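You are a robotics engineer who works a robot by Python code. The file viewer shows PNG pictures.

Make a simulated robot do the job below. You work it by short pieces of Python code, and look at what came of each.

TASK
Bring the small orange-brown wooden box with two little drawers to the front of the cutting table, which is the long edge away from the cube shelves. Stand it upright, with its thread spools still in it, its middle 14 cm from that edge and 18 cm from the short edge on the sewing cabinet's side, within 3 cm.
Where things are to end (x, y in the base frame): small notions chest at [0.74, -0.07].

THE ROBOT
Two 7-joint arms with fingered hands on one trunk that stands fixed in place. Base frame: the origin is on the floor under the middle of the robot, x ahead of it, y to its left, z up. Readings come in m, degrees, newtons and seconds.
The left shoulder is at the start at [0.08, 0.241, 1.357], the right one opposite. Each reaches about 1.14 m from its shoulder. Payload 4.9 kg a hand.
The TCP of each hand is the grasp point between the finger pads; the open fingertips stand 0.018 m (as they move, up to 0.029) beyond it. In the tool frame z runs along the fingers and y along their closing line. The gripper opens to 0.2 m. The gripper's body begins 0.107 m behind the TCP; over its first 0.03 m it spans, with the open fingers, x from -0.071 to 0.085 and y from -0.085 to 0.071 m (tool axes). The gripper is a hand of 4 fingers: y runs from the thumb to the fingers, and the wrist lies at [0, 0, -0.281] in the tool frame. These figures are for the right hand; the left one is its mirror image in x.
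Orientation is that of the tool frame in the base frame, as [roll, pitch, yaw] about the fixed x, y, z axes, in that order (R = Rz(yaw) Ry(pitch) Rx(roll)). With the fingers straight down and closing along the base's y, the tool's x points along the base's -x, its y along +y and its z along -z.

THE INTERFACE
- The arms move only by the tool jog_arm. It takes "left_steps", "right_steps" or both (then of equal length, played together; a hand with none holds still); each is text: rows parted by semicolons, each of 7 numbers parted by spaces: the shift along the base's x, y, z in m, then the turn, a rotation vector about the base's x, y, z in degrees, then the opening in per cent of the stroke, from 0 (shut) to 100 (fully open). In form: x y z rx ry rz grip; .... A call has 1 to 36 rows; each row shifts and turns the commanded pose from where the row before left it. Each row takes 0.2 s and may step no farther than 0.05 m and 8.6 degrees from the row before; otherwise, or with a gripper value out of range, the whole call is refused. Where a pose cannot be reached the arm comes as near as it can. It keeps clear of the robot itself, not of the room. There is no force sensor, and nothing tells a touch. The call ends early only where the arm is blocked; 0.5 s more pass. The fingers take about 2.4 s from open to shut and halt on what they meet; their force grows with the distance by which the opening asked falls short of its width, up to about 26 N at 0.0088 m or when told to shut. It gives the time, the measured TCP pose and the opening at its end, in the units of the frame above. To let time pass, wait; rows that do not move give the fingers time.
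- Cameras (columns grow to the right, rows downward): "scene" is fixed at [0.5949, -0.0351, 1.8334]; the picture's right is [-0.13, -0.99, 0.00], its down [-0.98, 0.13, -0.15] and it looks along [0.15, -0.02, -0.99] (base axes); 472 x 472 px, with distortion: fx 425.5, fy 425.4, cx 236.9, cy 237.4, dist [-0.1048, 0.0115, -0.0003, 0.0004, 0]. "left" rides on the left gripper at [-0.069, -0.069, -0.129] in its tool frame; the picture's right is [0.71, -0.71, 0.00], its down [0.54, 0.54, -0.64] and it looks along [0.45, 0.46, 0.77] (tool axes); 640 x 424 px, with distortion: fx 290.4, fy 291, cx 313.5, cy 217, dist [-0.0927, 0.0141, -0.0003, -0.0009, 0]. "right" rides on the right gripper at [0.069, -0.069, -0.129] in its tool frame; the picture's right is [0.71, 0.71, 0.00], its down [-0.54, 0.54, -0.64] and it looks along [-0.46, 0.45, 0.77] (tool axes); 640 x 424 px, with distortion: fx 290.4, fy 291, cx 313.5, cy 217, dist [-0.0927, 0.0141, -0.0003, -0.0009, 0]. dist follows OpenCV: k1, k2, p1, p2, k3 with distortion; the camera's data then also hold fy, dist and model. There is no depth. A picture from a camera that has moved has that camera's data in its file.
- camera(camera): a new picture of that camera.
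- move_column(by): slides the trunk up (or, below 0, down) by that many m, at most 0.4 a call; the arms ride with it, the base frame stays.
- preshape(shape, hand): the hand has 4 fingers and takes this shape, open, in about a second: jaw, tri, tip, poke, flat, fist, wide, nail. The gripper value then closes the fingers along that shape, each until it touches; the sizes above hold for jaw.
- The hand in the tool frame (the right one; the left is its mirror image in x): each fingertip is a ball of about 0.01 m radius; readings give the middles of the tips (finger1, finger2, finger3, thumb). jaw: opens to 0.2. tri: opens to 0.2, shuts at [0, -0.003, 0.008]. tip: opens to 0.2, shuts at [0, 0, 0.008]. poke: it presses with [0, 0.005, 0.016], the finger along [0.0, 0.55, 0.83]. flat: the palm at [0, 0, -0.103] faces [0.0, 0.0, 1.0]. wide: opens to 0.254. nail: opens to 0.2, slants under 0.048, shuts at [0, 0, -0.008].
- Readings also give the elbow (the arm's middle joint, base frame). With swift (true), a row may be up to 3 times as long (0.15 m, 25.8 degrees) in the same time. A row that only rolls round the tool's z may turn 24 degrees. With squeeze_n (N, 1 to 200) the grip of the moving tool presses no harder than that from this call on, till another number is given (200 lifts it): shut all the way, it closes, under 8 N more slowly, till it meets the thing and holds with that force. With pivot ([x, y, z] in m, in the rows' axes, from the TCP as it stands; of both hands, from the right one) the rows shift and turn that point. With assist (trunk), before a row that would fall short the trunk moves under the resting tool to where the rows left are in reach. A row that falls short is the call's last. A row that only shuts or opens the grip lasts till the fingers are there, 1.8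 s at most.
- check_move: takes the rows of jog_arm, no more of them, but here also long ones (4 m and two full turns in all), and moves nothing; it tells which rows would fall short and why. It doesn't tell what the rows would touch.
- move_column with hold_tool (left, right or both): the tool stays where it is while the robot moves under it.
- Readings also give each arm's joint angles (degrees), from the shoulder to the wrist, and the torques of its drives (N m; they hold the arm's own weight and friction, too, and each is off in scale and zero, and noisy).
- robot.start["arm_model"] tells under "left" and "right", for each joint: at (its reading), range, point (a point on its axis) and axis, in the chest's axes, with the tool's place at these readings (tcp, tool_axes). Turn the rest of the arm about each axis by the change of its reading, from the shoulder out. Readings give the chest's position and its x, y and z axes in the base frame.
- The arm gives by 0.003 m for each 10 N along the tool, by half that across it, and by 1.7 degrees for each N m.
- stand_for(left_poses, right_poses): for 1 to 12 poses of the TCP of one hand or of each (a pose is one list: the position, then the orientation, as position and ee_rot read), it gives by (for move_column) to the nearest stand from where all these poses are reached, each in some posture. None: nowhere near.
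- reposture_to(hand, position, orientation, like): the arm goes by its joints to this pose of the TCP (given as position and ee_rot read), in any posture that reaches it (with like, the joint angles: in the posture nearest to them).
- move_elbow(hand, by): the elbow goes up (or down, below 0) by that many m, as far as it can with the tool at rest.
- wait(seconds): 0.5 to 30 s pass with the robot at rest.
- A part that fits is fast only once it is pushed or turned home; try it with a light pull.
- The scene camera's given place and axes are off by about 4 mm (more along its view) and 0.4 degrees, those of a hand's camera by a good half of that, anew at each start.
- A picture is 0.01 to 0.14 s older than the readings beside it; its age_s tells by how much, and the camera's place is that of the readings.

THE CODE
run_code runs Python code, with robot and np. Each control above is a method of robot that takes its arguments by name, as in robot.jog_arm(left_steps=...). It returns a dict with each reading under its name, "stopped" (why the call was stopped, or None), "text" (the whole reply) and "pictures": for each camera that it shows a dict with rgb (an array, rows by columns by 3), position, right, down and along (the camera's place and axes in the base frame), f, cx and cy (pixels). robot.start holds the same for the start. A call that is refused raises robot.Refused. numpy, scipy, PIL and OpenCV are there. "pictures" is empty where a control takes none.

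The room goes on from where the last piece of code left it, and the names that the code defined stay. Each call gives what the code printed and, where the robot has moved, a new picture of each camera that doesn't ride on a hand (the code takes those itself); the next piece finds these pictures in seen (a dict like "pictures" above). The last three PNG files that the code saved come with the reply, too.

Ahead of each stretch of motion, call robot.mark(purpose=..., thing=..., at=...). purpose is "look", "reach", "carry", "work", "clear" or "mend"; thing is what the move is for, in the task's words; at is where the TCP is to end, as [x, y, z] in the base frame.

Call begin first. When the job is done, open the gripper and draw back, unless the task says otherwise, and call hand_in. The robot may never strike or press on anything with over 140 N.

Request:
begin()

```text
The code runs in /workdir/runs/start0.
clock: 0.0
left_position: [0.7803, 0.2327, 1.1114]
left_ee_rot: [-180.0, 0.0, 180.0]
left_grip_width: 0.2
left_shape: jaw
left_fingertips: [[-0.1101, -0.0001, 0.0083], [-0.0004, 0.1099, 0.0084], [0.1107, -0.0003, 0.0077], [0.0004, -0.1105, 0.0084]]
left_joint angles: [38.2, 105.8, -104.2, 84.4, -72.7, 77.8, -47.6]
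left_joint torques: [-1.62, 34.3, 13.22, -5.55, -0.58, -0.17, -0.15]
left_elbow: [0.4435, 0.476, 1.4696]
right_position: [0.7219, -0.3211, 1.159]
right_ee_rot: [180.0, -0.2, 179.9]
right_grip_width: 0.2
right_shape: jaw
right_fingertips: [[0.1091, -0.0009, 0.0081], [-0.0006, 0.109, 0.0077], [-0.1084, 0.0001, 0.0084], [-0.0001, -0.1105, 0.0079]]
right_joint angles: [47.2, 76.9, -64.6, 94.3, 77.3, -115.5, -48.8]
right_joint torques: [1.8, 34.25, 15.04, 1.03, 0.07, -0.07, -0.21]
right_elbow: [0.4056, -0.5413, 1.2752]
trunk travel left (down, up): [-0.375, 0.465]
chest position: [0.0081, -0.002, 1.3569]
chest axes: [[1.0, 0.0, -0.0055], [0.0, 1.0, 0.0004], [0.0055, -0.0004, 1.0]]
at 0 s; pictures: scene
```

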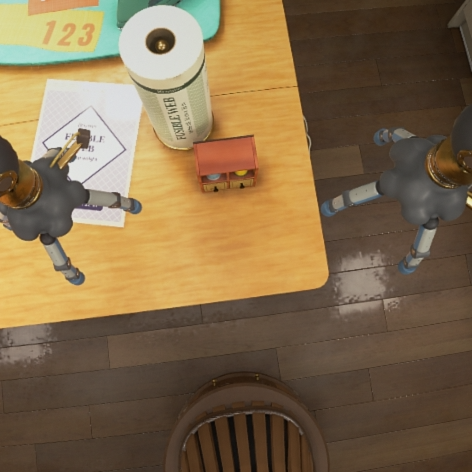

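```python
from PIL import Image
import cv2, json
print(robot.start.keys())
s=robot.start['pictures']['scene']
print({k:v for k,v in s.items() if k!='rgb'})
Image.fromarray(s['rgb']).resize((1416,1416),Image.LANCZOS).save('scene_big.png')
L=robot.camera(camera='left');R=robot.camera(camera='right')
for n,p in(('left',L),('right',R)):
    q=p['pictures'][n]
    print({k:v for k,v in q.items() if k!='rgb'})
    Image.fromarray(q['rgb']).resize((1280,848),Image.LANCZOS).save(n+'0.png')
print(robot.start['arm_model'])
```

```text
dict_keys(['stopped', 'text', 'clock', 'left_position', 'left_ee_rot', 'left_grip_width', 'left_shape', 'left_fingertips', 'left_joint angles', 'left_joint torques', 'left_elbow', 'right_position', 'right_ee_rot', 'right_grip_width', 'right_shape', 'right_fingertips', 'right_joint angles', 'right_joint torques', 'right_elbow', 'trunk travel left (down, up)', 'chest position', 'chest axes', 'pictures', 'arm_model'])
{'position': array([ 0.5949, -0.0351,  1.8334]), 'right': array([-0.1271, -0.9919,  0.    ]), 'down': array([-0.9811,  0.1257, -0.147 ]), 'along': array([ 0.1458, -0.0187, -0.9891]), 'f': 425.5, 'cx': 236.9, 'cy': 237.4, 'fy': 425.4, 'dist': array([-0.1048,  0.0115, -0.0003,  0.0004,  0.    ]), 'model': 'radial', 'age_s': 0.126}
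{'position': array([0.8483, 0.1619, 1.2399]), 'right': array([-7.072e-01, -7.070e-01,  3.000e-04]), 'down': array([-0.5406,  0.541 ,  0.6442]), 'along': array([-0.4556,  0.4554, -0.7648]), 'f': 290.4, 'cx': 313.5, 'cy': 217.0, 'fy': 291.0, 'dist': array([-0.0927,  0.0141, -0.0003, -0.0009,  0.    ]), 'model': 'radial', 'age_s': 0.107}
{'position': array([ 0.6541, -0.3913,  1.288 ]), 'right': array([-0.7057,  0.7085,  0.0012]), 'down': array([0.5433, 0.5401, 0.6428]), 'along': array([ 0.4547,  0.4543, -0.7661]), 'f': 290.4, 'cx': 313.5, 'cy': 217.0, 'fy': 291.0, 'dist': array([-0.0927,  0.0141, -0.0003, -0.0009,  0.    ]), 'model': 'radial', 'age_s': 0.134}
{'left': {'at': [38.15, 105.79, -104.2, 84.36, -72.68, 77.81, -47.59], 'range': [[-107.0, 107.0], [-66.0, 124.0], [-147.0, 147.0], [2.0, 147.0], [-164.0, 164.0], [-115.0, 115.0], [-172.0, 172.0]], 'point': [[0.0719, 0.2415, 0.1108], [0.0726, 0.2414, 0.0005], [0.1739, 0.3212, 0.0375], [0.4373, 0.4775, 0.1143], [0.5614, 0.4178, 0.0997], [0.7645, 0.2327, 0.0424], [0.7652, 0.2327, -0.0276]], 'axis': [[-0.0055, 0.0004, 1.0], [0.6177, -0.7864, 0.0037], [-0.7552, -0.5945, -0.2761], [0.0611, 0.3555, -0.9327], [-0.7237, 0.6593, 0.2039], [0.6744, 0.7383, 0.0063], [-0.0097, 0.0003, 1.0]], 'slides': [False, False, False, False, False, False, False], 'tcp': [0.7672, 0.2327, -0.2383], 'tool_axes': [[-1.0, 0.0, -0.0097], [0.0, 1.0, -0.0003], [0.0097, -0.0003, -1.0]]}, 'right': {'at': [47.16, 76.88, -64.64, 94.28, 77.29, -115.47, -48.78], 'range': [[-107.0, 107.0], [-66.0, 124.0], [-147.0, 147.0], [2.0, 147.0], [-164.0, 164.0], [-115.0, 115.0], [-172.0, 172.0]], 'point': [[0.0719, -0.2404, 0.111], [0.0726, -0.2404, 0.0006], [0.1616, -0.3363, -0.0293], [0.3993, -0.5373, -0.0817], [0.5181, -0.4865, -0.0319], [0.7075, -0.3195, 0.0906], [0.7082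, -0.3196, 0.0206]], 'axis': [[0.0055, -0.0004, -1.0], [-0.7333, -0.6799, -0.0038], [0.6634, -0.7142, -0.223], [-0.1795, -0.4413, 0.8792], [0.6749, 0.5951, 0.4364], [0.6588, -0.7523, 0.0071], [0.0099, -0.0007, -1.0]], 'slides': [False, False, False, False, False, False, False], 'tcp': [0.7103, -0.3197, -0.1901], 'tool_axes': [[-1.0, 0.0002, -0.0099], [0.0002, 1.0, -0.0007], [0.0099, -0.0007, -1.0]]}}
at 0 s; pictures: scene_big.png, left0.png, right0.png
```

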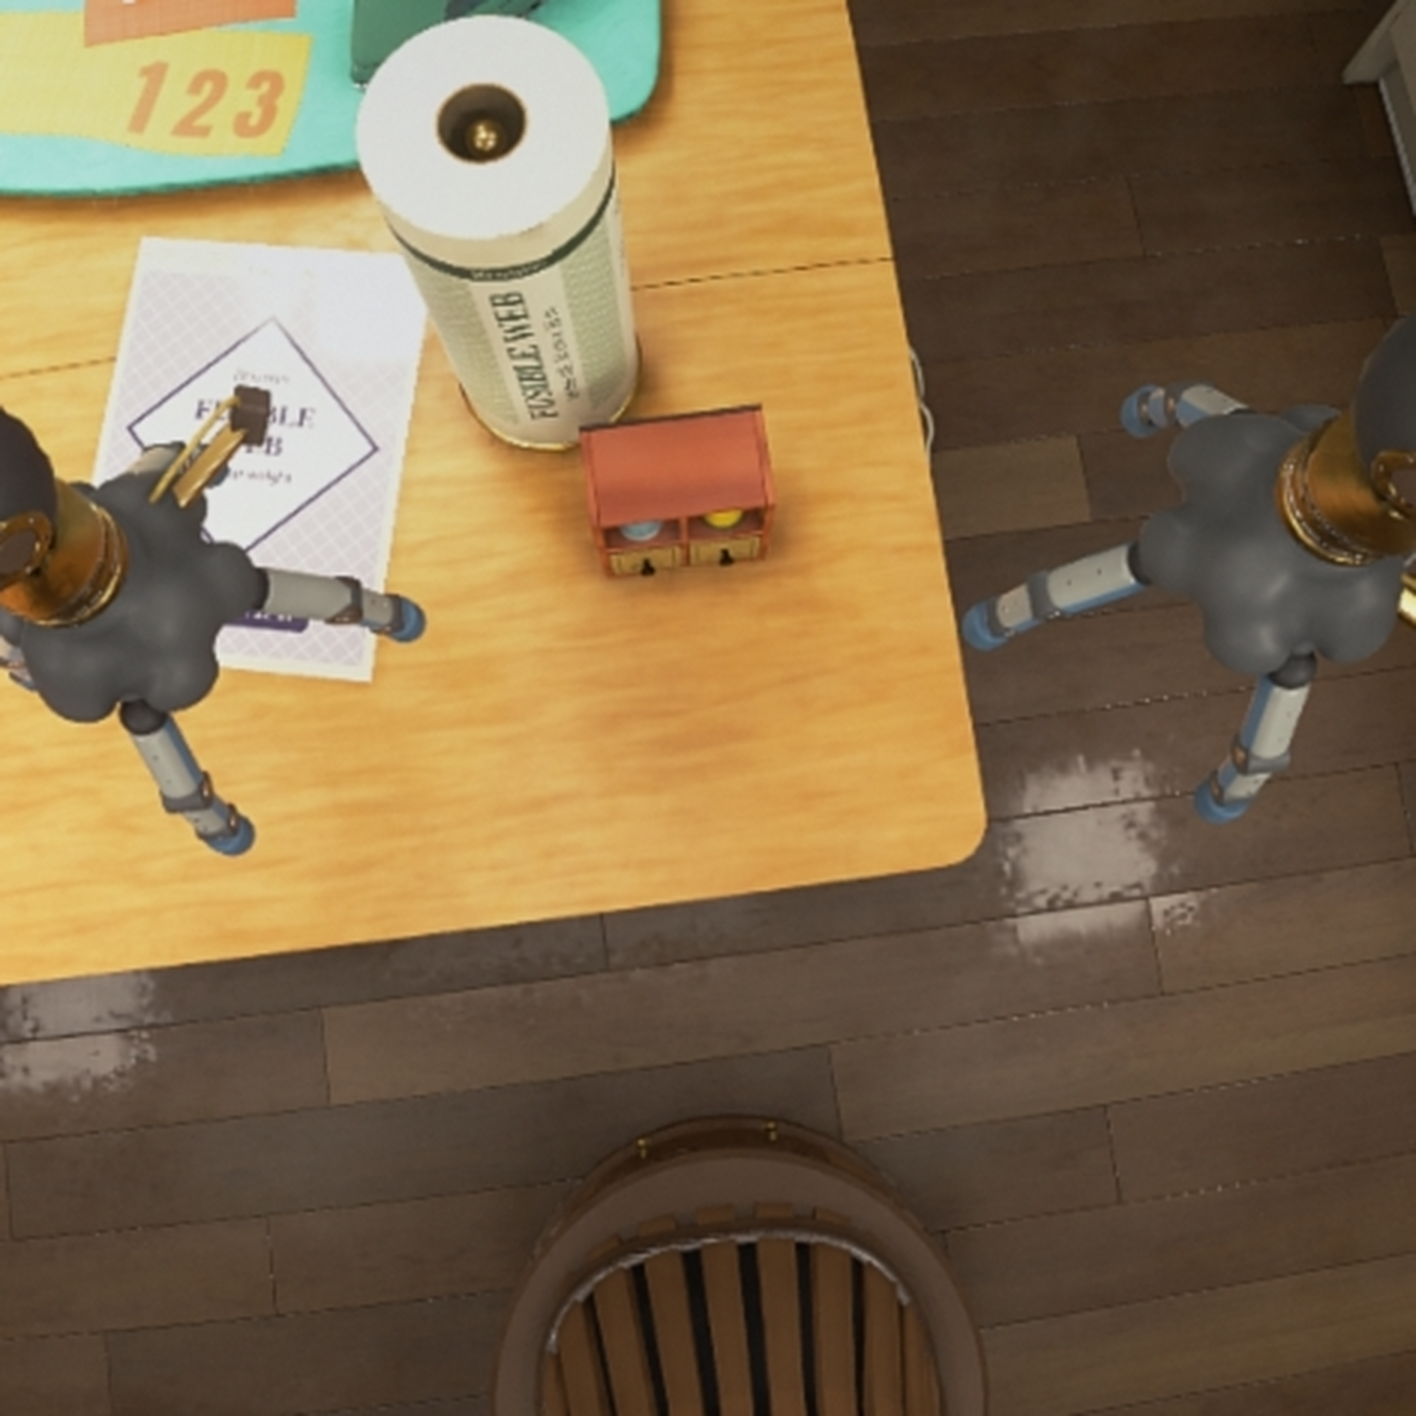

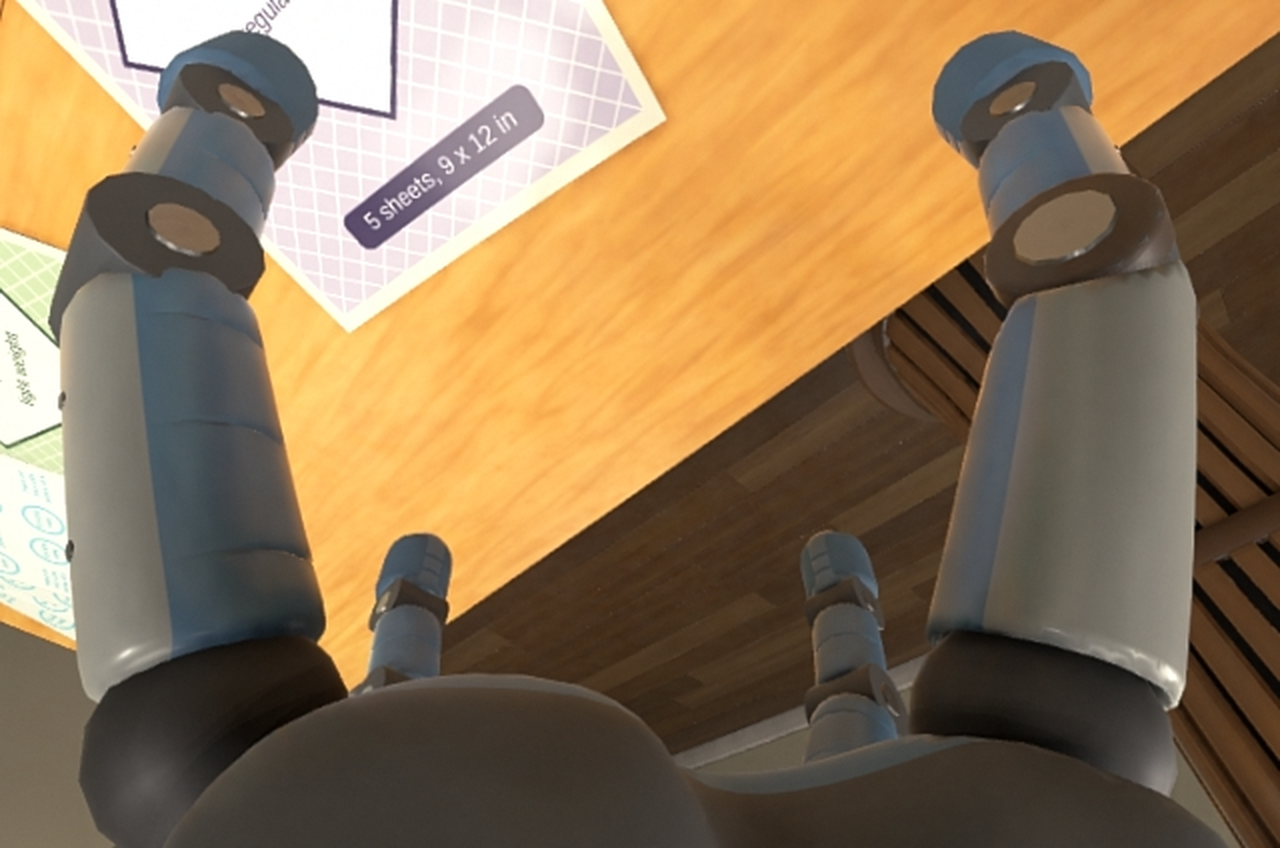

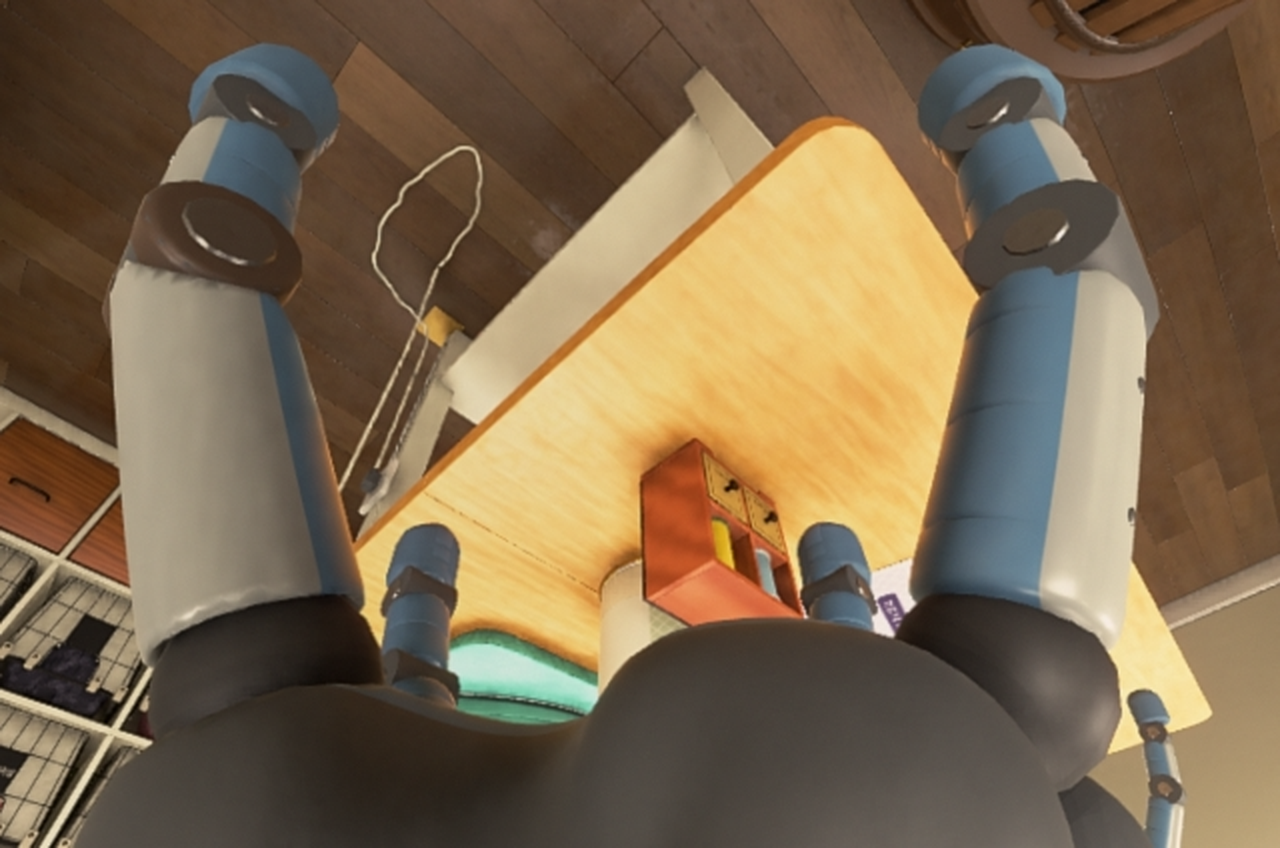

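```python
S0=robot.camera(camera='scene')['pictures']['scene']; R0=R['pictures']['right']; L0=L['pictures']['left']
def crop(p,x0,y0,x1,y1,k,name):
    im=Image.fromarray(p['rgb'][y0:y1,x0:x1]).resize(((x1-x0)*k,(y1-y0)*k),Image.BICUBIC)
    a=np.array(im)
    for x in range((x0+9)//10*10,x1,10):
        X=int((x-x0+0.5)*k); cv2.line(a,(X,0),(X,12),(0,0,255),1); cv2.putText(a,str(x),(X-14,26),0,0.45,(0,0,255),1)
    for y in range((y0+9)//10*10,y1,10):
        Y=int((y-y0+0.5)*k); cv2.line(a,(0,Y),(12,Y),(0,0,255),1); cv2.putText(a,str(y),(14,Y+4),0,0.45,(0,0,255),1)
    Image.fromarray(a).save(name)
crop(S0,180,120,280,205,12,'c1.png')
crop(R0,305,205,425,325,10,'c2.png')
def K(p): return np.array([[p['f'],0,p['cx']],[0,p['fy'],p['cy']],[0,0,1.]])
def ray(p,u,v):
    n=cv2.undistortPointsIter(np.array([[[u,v]]],float),K(p),np.array(p['dist'],float),None,None,(cv2.TERM_CRITERIA_COUNT|cv2.TERM_CRITERIA_EPS,100,1e-9))[0,0]
    d=n[0]*p['right']+n[1]*p['down']+p['along']; return p['position'],d/np.linalg.norm(d)
def onz(p,u,v,z):
    o,d=ray(p,u,v); return o+d*(z-o[2])/d[2]
def tri(*obs):
    A=np.zeros((3,3));b=np.zeros(3);rs=[]
    for p,u,v in obs:
        o,d=ray(p,u,v);M=np.eye(3)-np.outer(d,d);A+=M;b+=M@o;rs.append((o,M))
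    X=np.linalg.solve(A,b);return X.round(4),[round(float(np.linalg.norm(M@(X-o))),4) for o,M in rs]
def proj(p,X):
    X=np.atleast_2d(np.array(X,float))-p['position'];C=np.stack([X@p['right'],X@p['down'],X@p['along']],1)
    return cv2.projectPoints(C,np.zeros(3),np.zeros(3),K(p),np.array(p['dist'],float))[0][:,0]
```

```text
at 0 s; pictures: c1.png, c2.png
```

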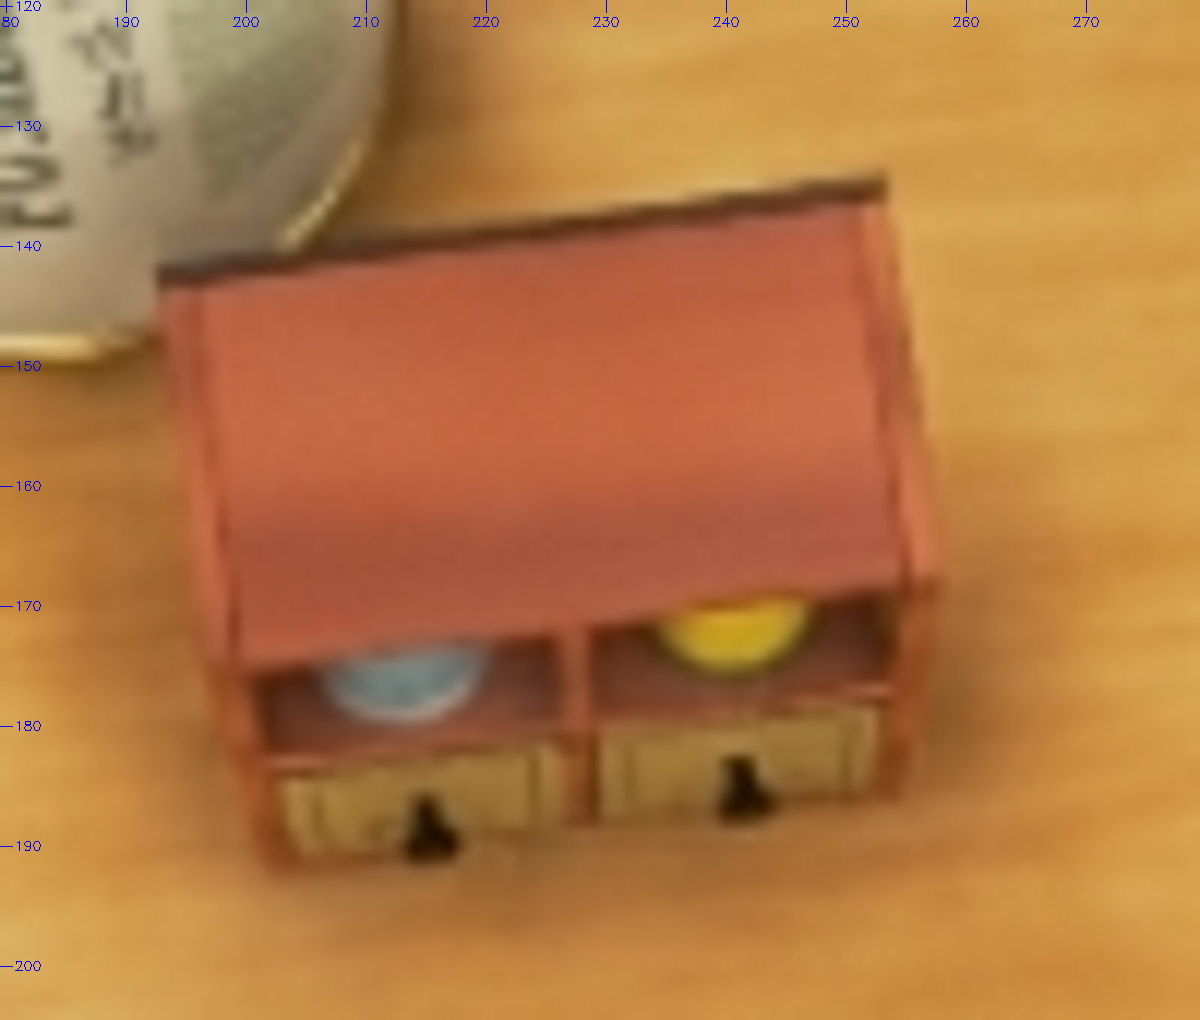

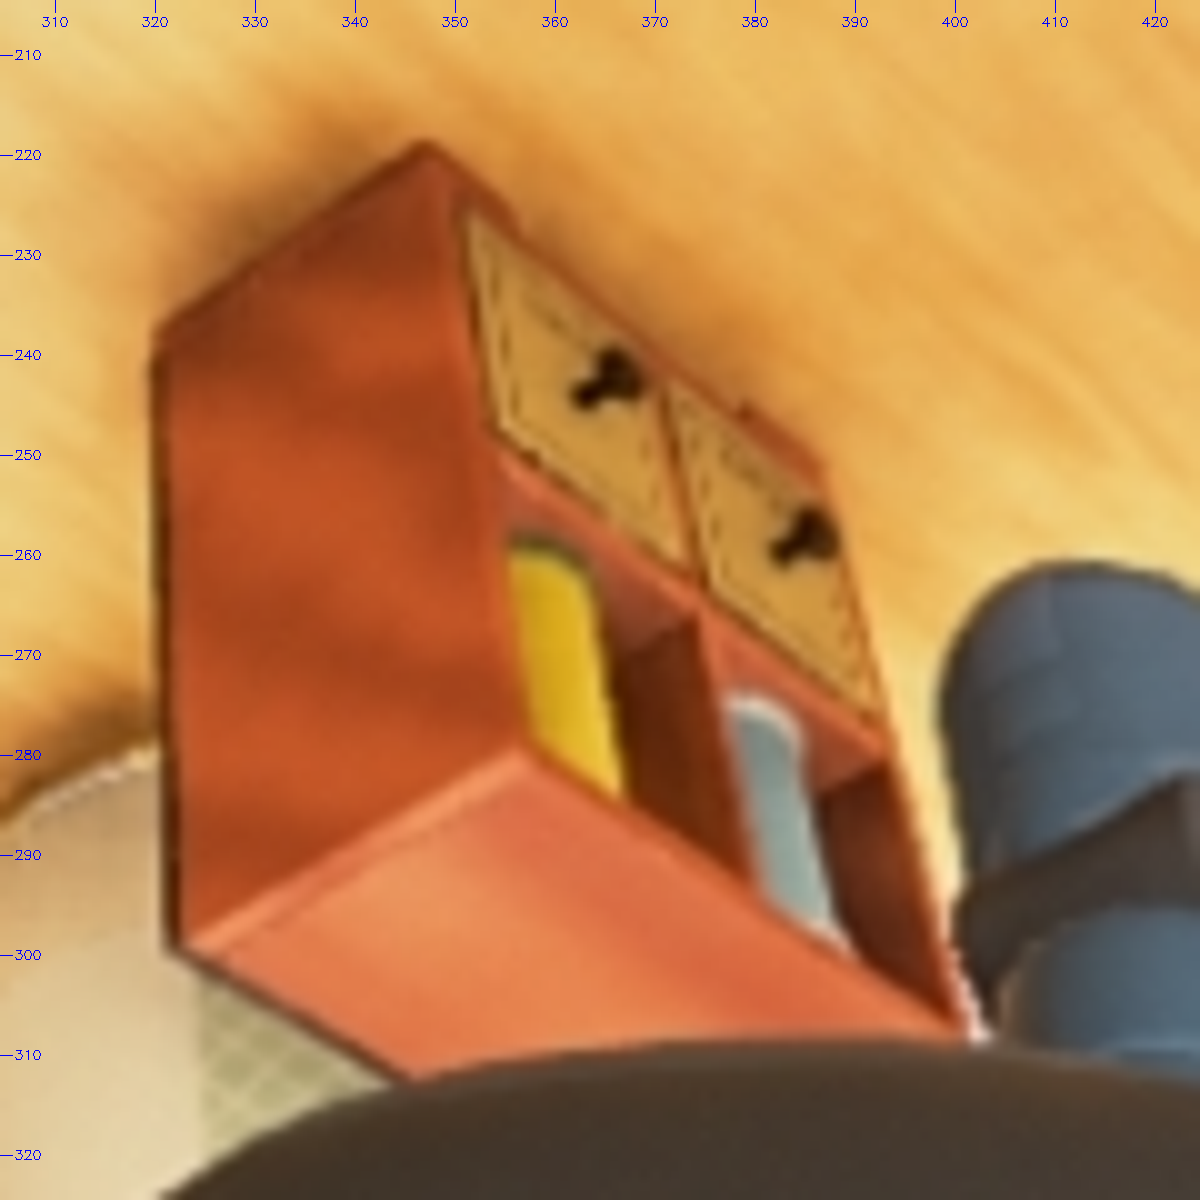

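```python
print('top front right',tri((S0,258,167.5),(R0,356.7,279)))
print('top back right',tri((S0,253.3,134),(R0,321,299.5)))
print('top front left',tri((S0,196.7,175.3),(R0,401.5,308)))
print('bot front right',tri((S0,254.7,186),(R0,347.2,218.5)))
print('bot front left',tri((S0,201.5,192.5),(R0,386.7,250.5)))
print('knob r',tri((S0,241.7,186.3),(R0,366.5,242)))
print('knob l',tri((S0,215.5,189.5),(R0,386,257.7)))
print('paper corner',tri((S0,372/3-.33,681/3-.33),(L0,665/2-.25,120/2-.25)))
print('seam', tri((S0,892/3-.33,258/3-.33),(R0,424/2-.25,492/2-.25)))
```

```text
top front right (array([ 0.8474, -0.1095,  1.0263]), [0.0006, 0.0006])
top back right (array([ 0.9182, -0.11  ,  1.0268]), [0.001, 0.001])
top front left (array([0.8491, 0.0126, 1.0199]), [0.0007, 0.0007])
bot front right (array([ 0.8487, -0.109 ,  0.8891]), [0.0018, 0.0018])
bot front left (array([0.8494, 0.0139, 0.8861]), [0.0014, 0.0014])
knob r (array([ 0.8387, -0.077 ,  0.934 ]), [0.0008, 0.0008])
knob l (array([ 0.8388, -0.0195,  0.9338]), [0.0008, 0.0008])
paper corner (array([0.7879, 0.1944, 0.9057]), [0.0004, 0.0004])
seam (array([ 1.0835, -0.2445,  0.8891]), [0.0016, 0.0016])
at 0 s; pictures: none, as the robot has not moved
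```

```python
for z in (0.885,0.895,0.905):
    print('z',z)
    print(' front', [onz(S0,u/3-.33,v/3-.33,z).round(3) for u,v in((0,985),(500,924),(930,866))])
    print(' side', [onz(S0,u/3-.33,v/3-.33,z).round(3) for u,v in((984,800),(930,470),(892,258),(848,0))])
    print(' front L', [onz(L0,u/2-.25,v/2-.25,z).round(3) for u,v in((450,622),(860,332),(1280,30))])
    print(' front R', [onz(R0,u/2-.25,v/2-.25,z).round(3) for u,v in((885,150),(970,282),(1135,567),(1210,712))])
    print(' side R', [onz(R0,u/2-.25,v/2-.25,z).round(3) for u,v in((800,147),(600,330),(424,492))])
    print(' roll base',[onz(S0,u/3-.33,v/3-.33,z).round(3) for u,v in((458,385),(490,432),(555,450),(615,420),(640,360))])
crop(S0,110,0,230,160,8,'c1.png')
```

```text
z 0.885
 front [array([0.597, 0.508, 0.885]), array([0.599, 0.122, 0.885]), array([ 0.601, -0.199,  0.885])]
 side [array([ 0.644, -0.247,  0.885]), array([ 0.903, -0.246,  0.885]), array([ 1.084, -0.244,  0.885]), array([ 1.329, -0.246,  0.885])]
 front L [array([0.583, 0.709, 0.885]), array([0.587, 0.19 , 0.885]), array([ 0.587, -0.089,  0.885])]
 front R [array([ 0.599, -0.204,  0.885]), array([ 0.6  , -0.073,  0.885]), array([0.601, 0.446, 0.885]), array([0.604, 1.098, 0.885])]
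 side R [array([ 0.64 , -0.245,  0.885]), array([ 0.832, -0.244,  0.885]), array([ 1.09 , -0.244,  0.885])]
 roll base [array([1.02 , 0.113, 0.885]), array([0.978, 0.091, 0.885]), array([0.956, 0.042, 0.885]), array([ 0.974, -0.007,  0.885]), array([ 1.022, -0.033,  0.885])]
z 0.895
 front [array([0.597, 0.502, 0.895]), array([0.599, 0.12 , 0.895]), array([ 0.6  , -0.197,  0.895])]
 side [array([ 0.643, -0.244,  0.895]), array([ 0.9  , -0.244,  0.895]), array([ 1.079, -0.242,  0.895]), array([ 1.321, -0.244,  0.895])]
 front L [array([0.591, 0.693, 0.895]), array([0.595, 0.189, 0.895]), array([ 0.595, -0.082,  0.895])]
 front R [array([ 0.601, -0.209,  0.895]), array([ 0.601, -0.081,  0.895]), array([0.602, 0.426, 0.895]), array([0.605, 1.061, 0.895])]
 side R [array([ 0.64 , -0.249,  0.895]), array([ 0.828, -0.247,  0.895]), array([ 1.079, -0.247,  0.895])]
 roll base [array([1.016, 0.111, 0.895]), array([0.974, 0.09 , 0.895]), array([0.952, 0.041, 0.895]), array([ 0.97 , -0.008,  0.895]), array([ 1.017, -0.033,  0.895])]
z 0.905
 front [array([0.597, 0.496, 0.905]), array([0.599, 0.119, 0.905]), array([ 0.6  , -0.196,  0.905])]
 side [array([ 0.643, -0.242,  0.905]), array([ 0.896, -0.241,  0.905]), array([ 1.074, -0.24 ,  0.905]), array([ 1.313, -0.242,  0.905])]
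 front L [array([0.598, 0.678, 0.905]), array([0.602, 0.188, 0.905]), array([ 0.602, -0.075,  0.905])]
 front R [array([ 0.602, -0.214,  0.905]), array([ 0.602, -0.089,  0.905]), array([0.603, 0.405, 0.905]), array([0.606, 1.024, 0.905])]
 side R [array([ 0.64 , -0.252,  0.905]), array([ 0.824, -0.251,  0.905]), array([ 1.068, -0.251,  0.905])]
 roll base [array([1.011, 0.109, 0.905]), array([0.97 , 0.088, 0.905]), array([0.948, 0.04 , 0.905]), array([ 0.966, -0.008,  0.905]), array([ 1.013, -0.033,  0.905])]
at 0 s; pictures: c1.png
```

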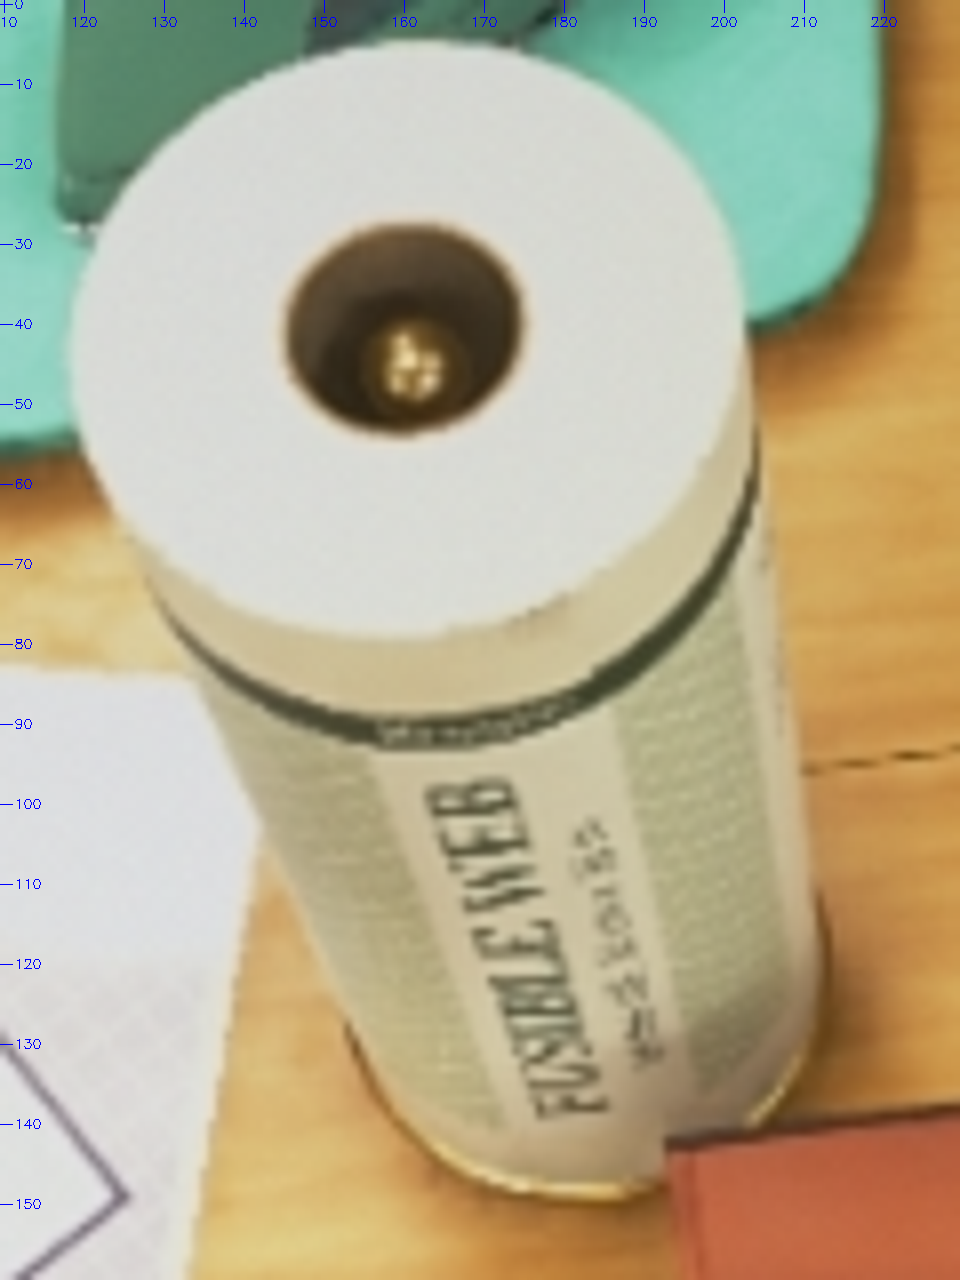

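```python
def fitc(P):
    P=np.array(P)[:,:2];A=np.c_[2*P,np.ones(len(P))];b=(P**2).sum(1);s=np.linalg.lstsq(A,b,rcond=None)[0];return s[:2].round(4),round(float(np.sqrt(s[2]+s[0]**2+s[1]**2)),4)
base=[(152.5,127),(158,140),(170,147.5),(184,149.5),(205,140),(212,128),(213,117)]
print('base',fitc([onz(S0,u,v,0.898) for u,v in base]))
top=[(118,44),(125,21),(161,4.5),(195,21),(202.5,41),(195,60),(160,79),(130,69)]
for z in (1.15,1.18,1.2,1.22,1.25): print(z,fitc([onz(S0,u,v,z) for u,v in top]))
def rows(steps): return '; '.join(' '.join(f'{v:.5f}' for v in r) for r in steps)
p0=np.array(robot.start['right_position'])
a=np.array([0.883,-0.048,1.09]);g=np.array([0.883,-0.048,0.995]);t=np.array([0.74,-0.068,0.995])
st=[list(a-p0)+[0,0,0,82],list(g-a)+[0,0,0,82],[0,0,0.025,0,0,0,55],list(t-g)+[0,0,0,55],[0,0,-0.025,0,0,0,55],[0,0,0.12,0,0,0,82]]
r=robot.check_move(right_steps=rows(st));print(r['text'])
```

```text
base (array([1.0233, 0.0387]), 0.0721)
1.15 (array([1.0676, 0.0445]), 0.0761)
1.18 (array([1.0469, 0.041 ]), 0.0728)
1.2 (array([1.033 , 0.0387]), 0.0706)
1.22 (array([1.0192, 0.0364]), 0.0683)
1.25 (array([0.9984, 0.0329]), 0.065)
every row is in reach
right fingertips at the last pose, as now bent (base frame): [[0.631, -0.067, 1.108], [0.74, 0.042, 1.108], [0.849, -0.067, 1.108], [0.74, -0.177, 1.108]]
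at 0 s; pictures: scene
```

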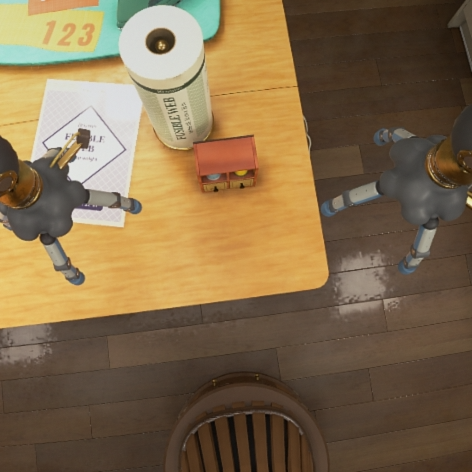

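```python
def bez(P,n,g0,g1,ease=True):
    P=[np.array(p,float) for p in P]
    def B(s):
        Q=P
        while len(Q)>1: Q=[(1-s)*a+s*b for a,b in zip(Q[:-1],Q[1:])]
        return Q[0]
    ss=np.linspace(0,1,400);C=np.array([B(s) for s in ss]);d=np.r_[0,np.cumsum(np.linalg.norm(np.diff(C,axis=0),axis=1))]
    u=np.linspace(0,1,n+1);e=(1-np.cos(np.pi*u))/2 if ease else u
    X=np.stack([np.interp(e*d[-1],d,C[:,k]) for k in range(3)],1)
    G=np.linspace(g0,g1,n+1)[1:]
    return [list(dx)+[0,0,0,gg] for dx,gg in zip(np.diff(X,axis=0),G)]
a=np.array([0.882,-0.049,1.08])
st=bez([p0,[0.86,-0.09,1.15],a],13,100,80)
print(max(np.linalg.norm(s[:3]) for s in st))
robot.mark(purpose='reach',thing='small orange-brown wooden box with two little drawers',at=[0.883,-0.048,0.995])
r=robot.jog_arm(right_steps=rows(st));print(r['text'])
R1=robot.camera(camera='right')['pictures']['right']
Image.fromarray(R1['rgb']).resize((1280,848),Image.LANCZOS).save('right1.png')
```

```text
0.040206683984747055
clock: 3.7
left_position: [0.7787, 0.2336, 1.1102]
left_ee_rot: [-180.0, 0.0, 180.0]
left_grip_width: 0.2
left_shape: jaw
left_fingertips: [[-0.1101, -0.0001, 0.0083], [-0.0004, 0.1099, 0.0084], [0.1107, -0.0003, 0.0077], [0.0004, -0.1105, 0.0084]]
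left_joint angles: [38.3, 104.7, -104.2, 84.7, -73.9, 77.6, -47.2]
left_joint torques: [-1.94, 34.37, 13.41, -5.49, -0.59, -0.13, -0.14]
left_elbow: [0.4461, 0.479, 1.4744]
right_position: [0.8822, -0.0473, 1.0804]
right_ee_rot: [-179.9, -0.2, 179.9]
right_grip_width: 0.1571
right_shape: jaw
right_fingertips: [[0.0893, 0.0001, 0.0082], [0.0006, 0.0891, 0.008], [-0.0895, 0.0003, 0.008], [-0.0001, -0.0888, 0.008]]
right_joint angles: [9.5, 86.6, -82.6, 48.8, 82.4, -93.1, -51.2]
right_joint torques: [1.72, 42.86, 12.95, 0.82, 0.19, -0.19, -0.35]
right_elbow: [0.5281, -0.275, 1.3481]
right joints allow a turn about the tool's z of: [220.0, -120.0]
trunk travel left (down, up): [-0.375, 0.465]
chest position: [0.0095, 0.0012, 1.3684]
chest axes: [[1.0, 0.0, -0.0062], [-0.0001, 1.0, -0.001], [0.0062, 0.001, 1.0]]
at 4 s; pictures: scene, right1.png
```

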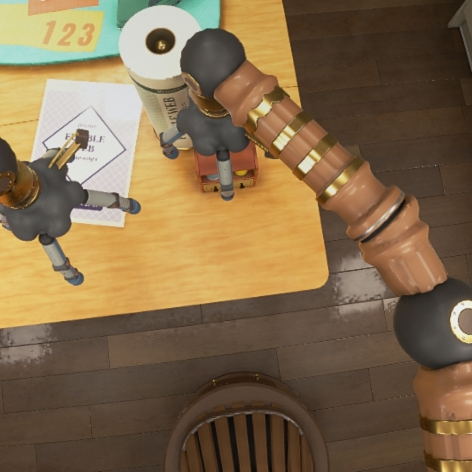

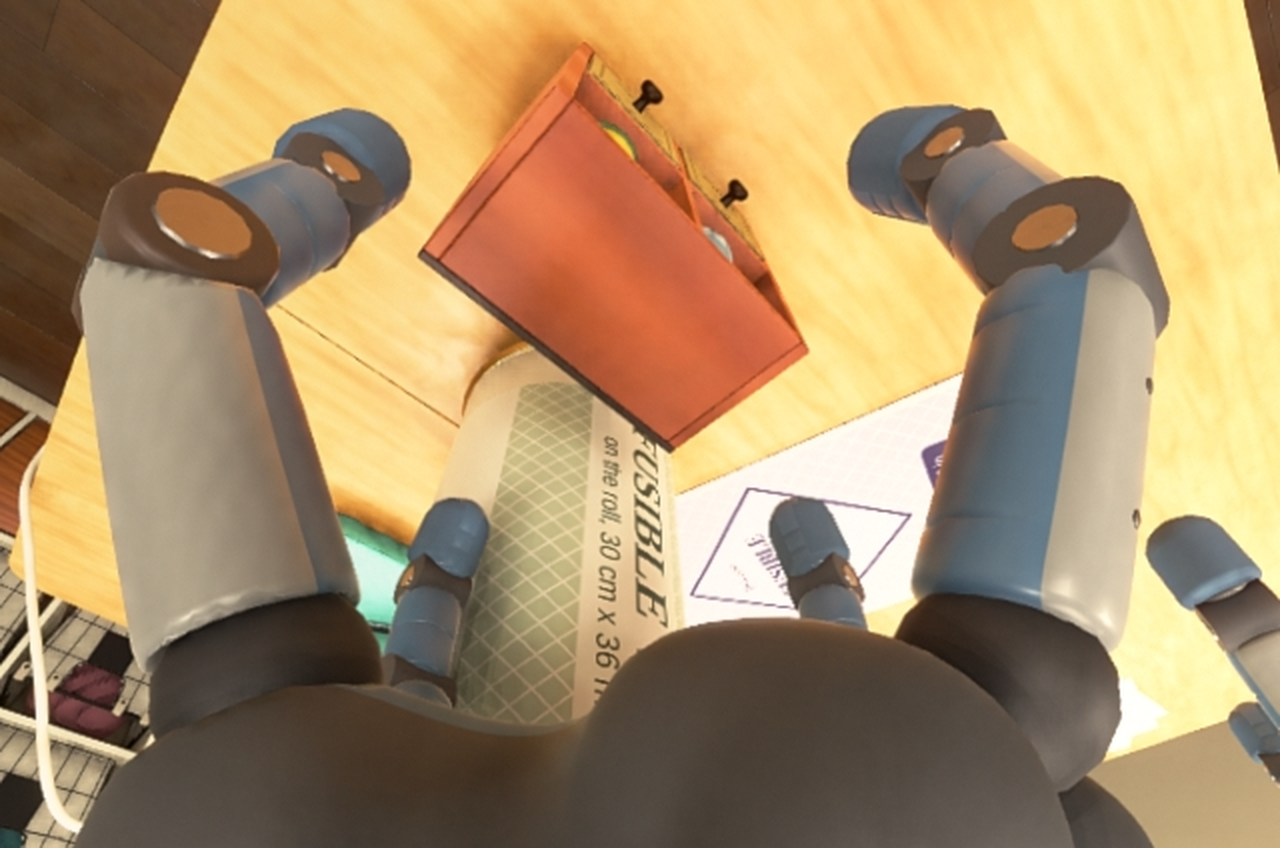

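```python
h=lambda u,v:(u/2-.25,v/2-.25)
print('TFR',tri((S0,258,167.5),(R0,356.7,279),(R1,*h(559,88))))
print('TBR',tri((S0,253.3,134),(R0,321,299.5),(R1,*h(418,255))))
print('TFL',tri((S0,196.7,175.3),(R0,401.5,308),(R1,*h(809,350))))
print('TBL',tri((S0,192.6,141.8),(R1,*h(671,453))))
print('BFR',tri((S0,254.7,186),(R0,347.2,218.5),(R1,*h(584,41))))
print('BFR hands',tri((R0,347.2,218.5),(R1,*h(584,41))))
print('knob r',tri((S0,241.7,186.3),(R0,366.5,242),(R1,*h(651,92))))
print('knob l',tri((S0,215.5,189.5),(R0,386,257.7),(R1,*h(737,190))))
for z in (1.02,1.025): print(z,[onz(R1,*h(u,v),z).round(4) for u,v in((559,88),(418,255),(809,350),(671,453))])
crop(R1,200,10,420,240,5,'c1.png')
```

```text
TFR (array([ 0.8464, -0.1107,  1.0273]), [0.0015, 0.0007, 0.0015])
TBR (array([ 0.917 , -0.1113,  1.0274]), [0.0019, 0.0013, 0.002])
TFL (array([0.8479, 0.0126, 1.021 ]), [0.0001, 0.0019, 0.0019])
TBL (array([0.9173, 0.013 , 1.0244]), [0.0, 0.0])
BFR (array([ 0.8472, -0.1109,  0.8916]), [0.0028, 0.0019, 0.0023])
BFR hands (array([ 0.8466, -0.1135,  0.8957]), [0.0007, 0.0007])
knob r (array([ 0.8372, -0.0788,  0.9359]), [0.0021, 0.0013, 0.0024])
knob l (array([ 0.8375, -0.021 ,  0.9348]), [0.0017, 0.0014, 0.0023])
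1.02 [array([ 0.847 , -0.1118,  1.02  ]), array([ 0.9199, -0.1128,  1.02  ]), array([0.8466, 0.0145, 1.02  ]), array([0.9198, 0.0161, 1.02  ])]
1.025 [array([ 0.8461, -0.112 ,  1.025 ]), array([ 0.9171, -0.1129,  1.025 ]), array([0.8457, 0.0111, 1.025 ]), array([0.917 , 0.0126, 1.025 ])]
at 4 s; pictures: c1.png
```

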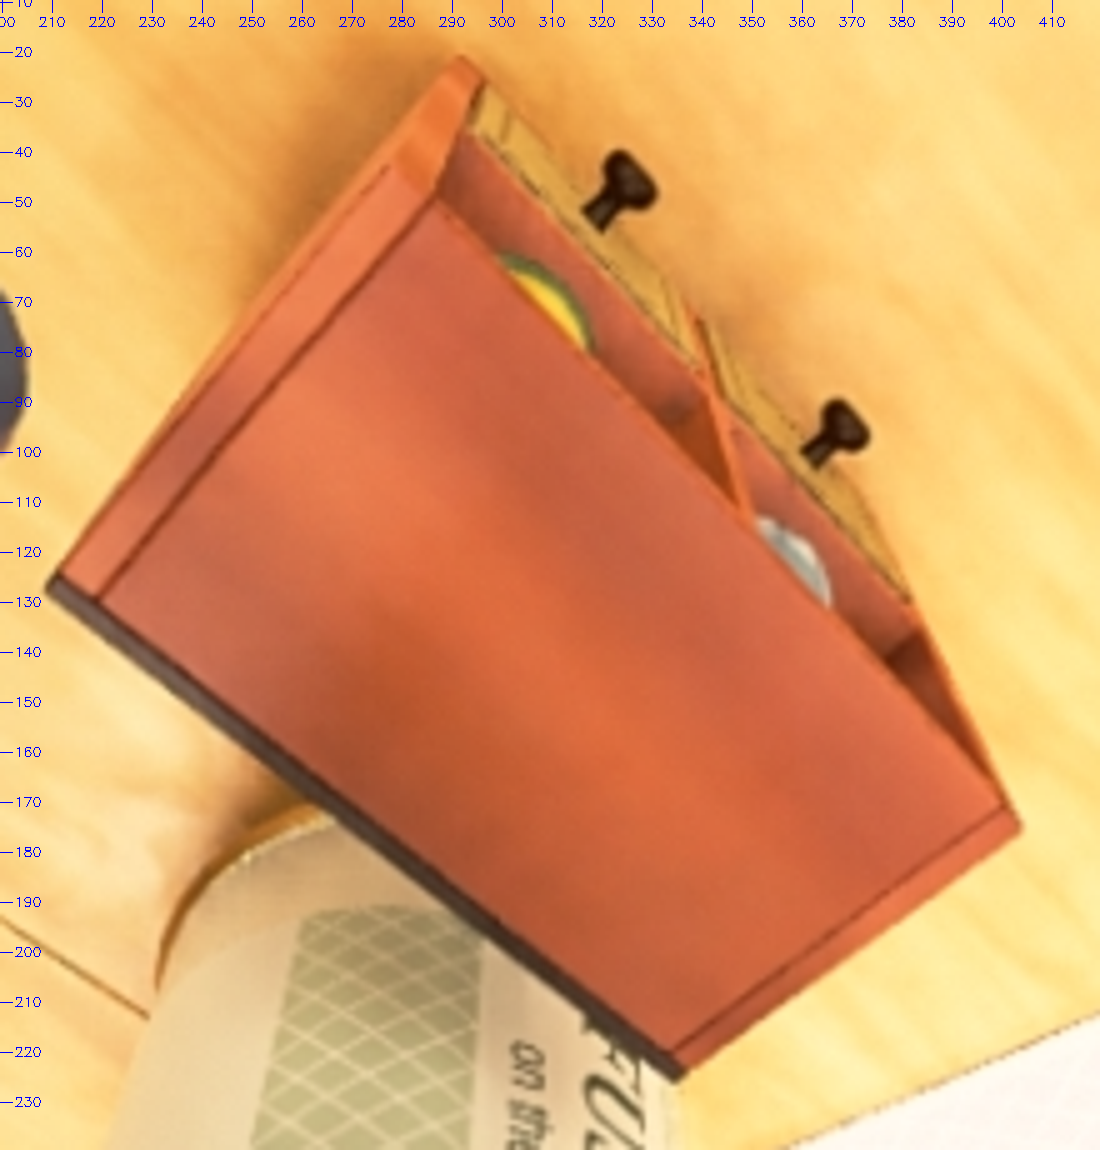

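```python
cur=np.array(r['right_position']);g=np.array([0.882,-0.0497,0.999])
st=bez([cur,g],5,80,80)+[[0,0,0,0,0,0,53]]+[[0,0,0,0,0,0,53]]
r=robot.jog_arm(right_steps=rows(st))
def show(r): print('\n'.join(l for l in r['text'].split('\n') if not l.startswith('left')), r['stopped'])
show(r)
R2=robot.camera(camera='right')['pictures']['right']
Image.fromarray(R2['rgb']).resize((1280,848),Image.LANCZOS).save('right2.png')
```

```text
clock: 7.0
right_position: [0.8817, -0.0491, 0.9984]
right_ee_rot: [-179.9, -0.3, 179.9]
right_grip_width: 0.1076
right_shape: jaw
right_fingertips: [[0.0503, -0.0014, 0.0068], [-0.0012, 0.0628, 0.0081], [-0.0429, 0.0002, 0.0045], [0.0001, -0.0734, 0.0081]]
right_joint angles: [9.4, 82.3, -85.0, 47.7, 80.8, -88.4, -51.9]
right_joint torques: [2.1, 42.19, 14.64, -0.43, -0.13, 0.13, -0.36]
right_elbow: [0.5251, -0.2711, 1.3023]
right joints allow a turn about the tool's z of: [230.0, -110.0]
trunk travel left (down, up): [-0.379, 0.461]
chest position: [0.0082, 0.002, 1.3587]
chest axes: [[1.0, 0.0, -0.0062], [-0.0001, 1.0, -0.001], [0.0062, 0.001, 1.0]] None
at 7 s; pictures: scene, right2.png
```

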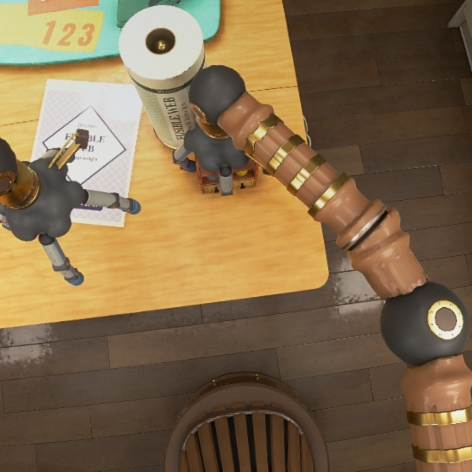

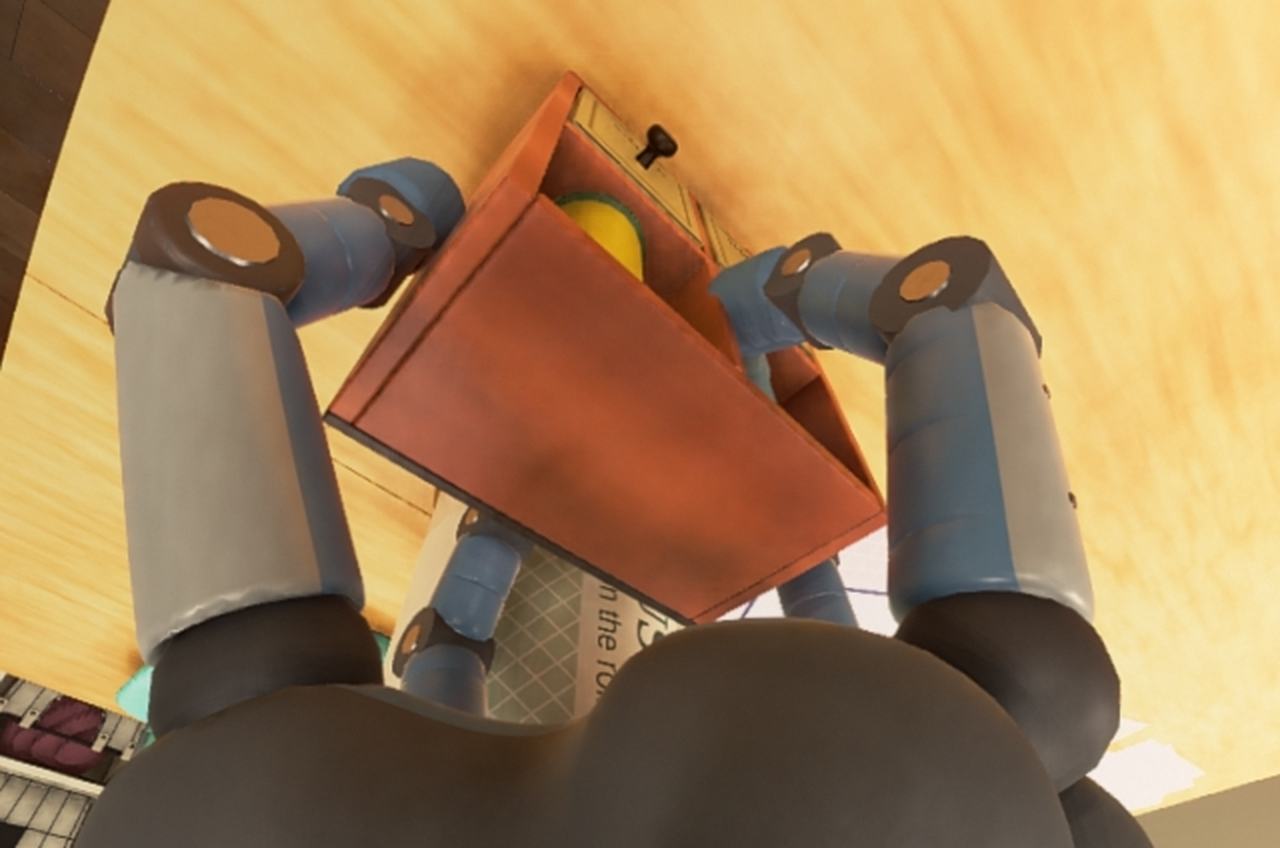

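```python
crop(R2,150,20,460,325,4,'c1.png')
for z in (1.022,1.025): print(z,[onz(R2,*h(u,v),z).round(4) for u,v in((512,178),(324,418),(887,520),(692,626))])
print('BFR',onz(R2,*h(570,70),0.895), onz(R1,*h(584,41),0.895))
print('knob',onz(R2,*h(660,141),0.935), onz(R1,*h(651,92),0.935))
S2=seen['scene'];crop(S2,160,120,280,215,10,'c2.png')
```

```text
1.022 [array([ 0.847 , -0.1127,  1.022 ]), array([ 0.9215, -0.1113,  1.022 ]), array([0.8451, 0.0161, 1.022 ]), array([0.9176, 0.017 , 1.022 ])]
1.025 [array([ 0.846 , -0.1129,  1.025 ]), array([ 0.9184, -0.1116,  1.025 ]), array([0.8441, 0.0123, 1.025 ]), array([0.9146, 0.0132, 1.025 ])]
BFR [ 0.84543378 -0.11375101  0.895     ] [ 0.84603691 -0.11313258  0.895     ]
knob [ 0.83473231 -0.08173974  0.935     ] [ 0.83589365 -0.08069802  0.935     ]
at 7 s; pictures: c1.png, c2.png
```

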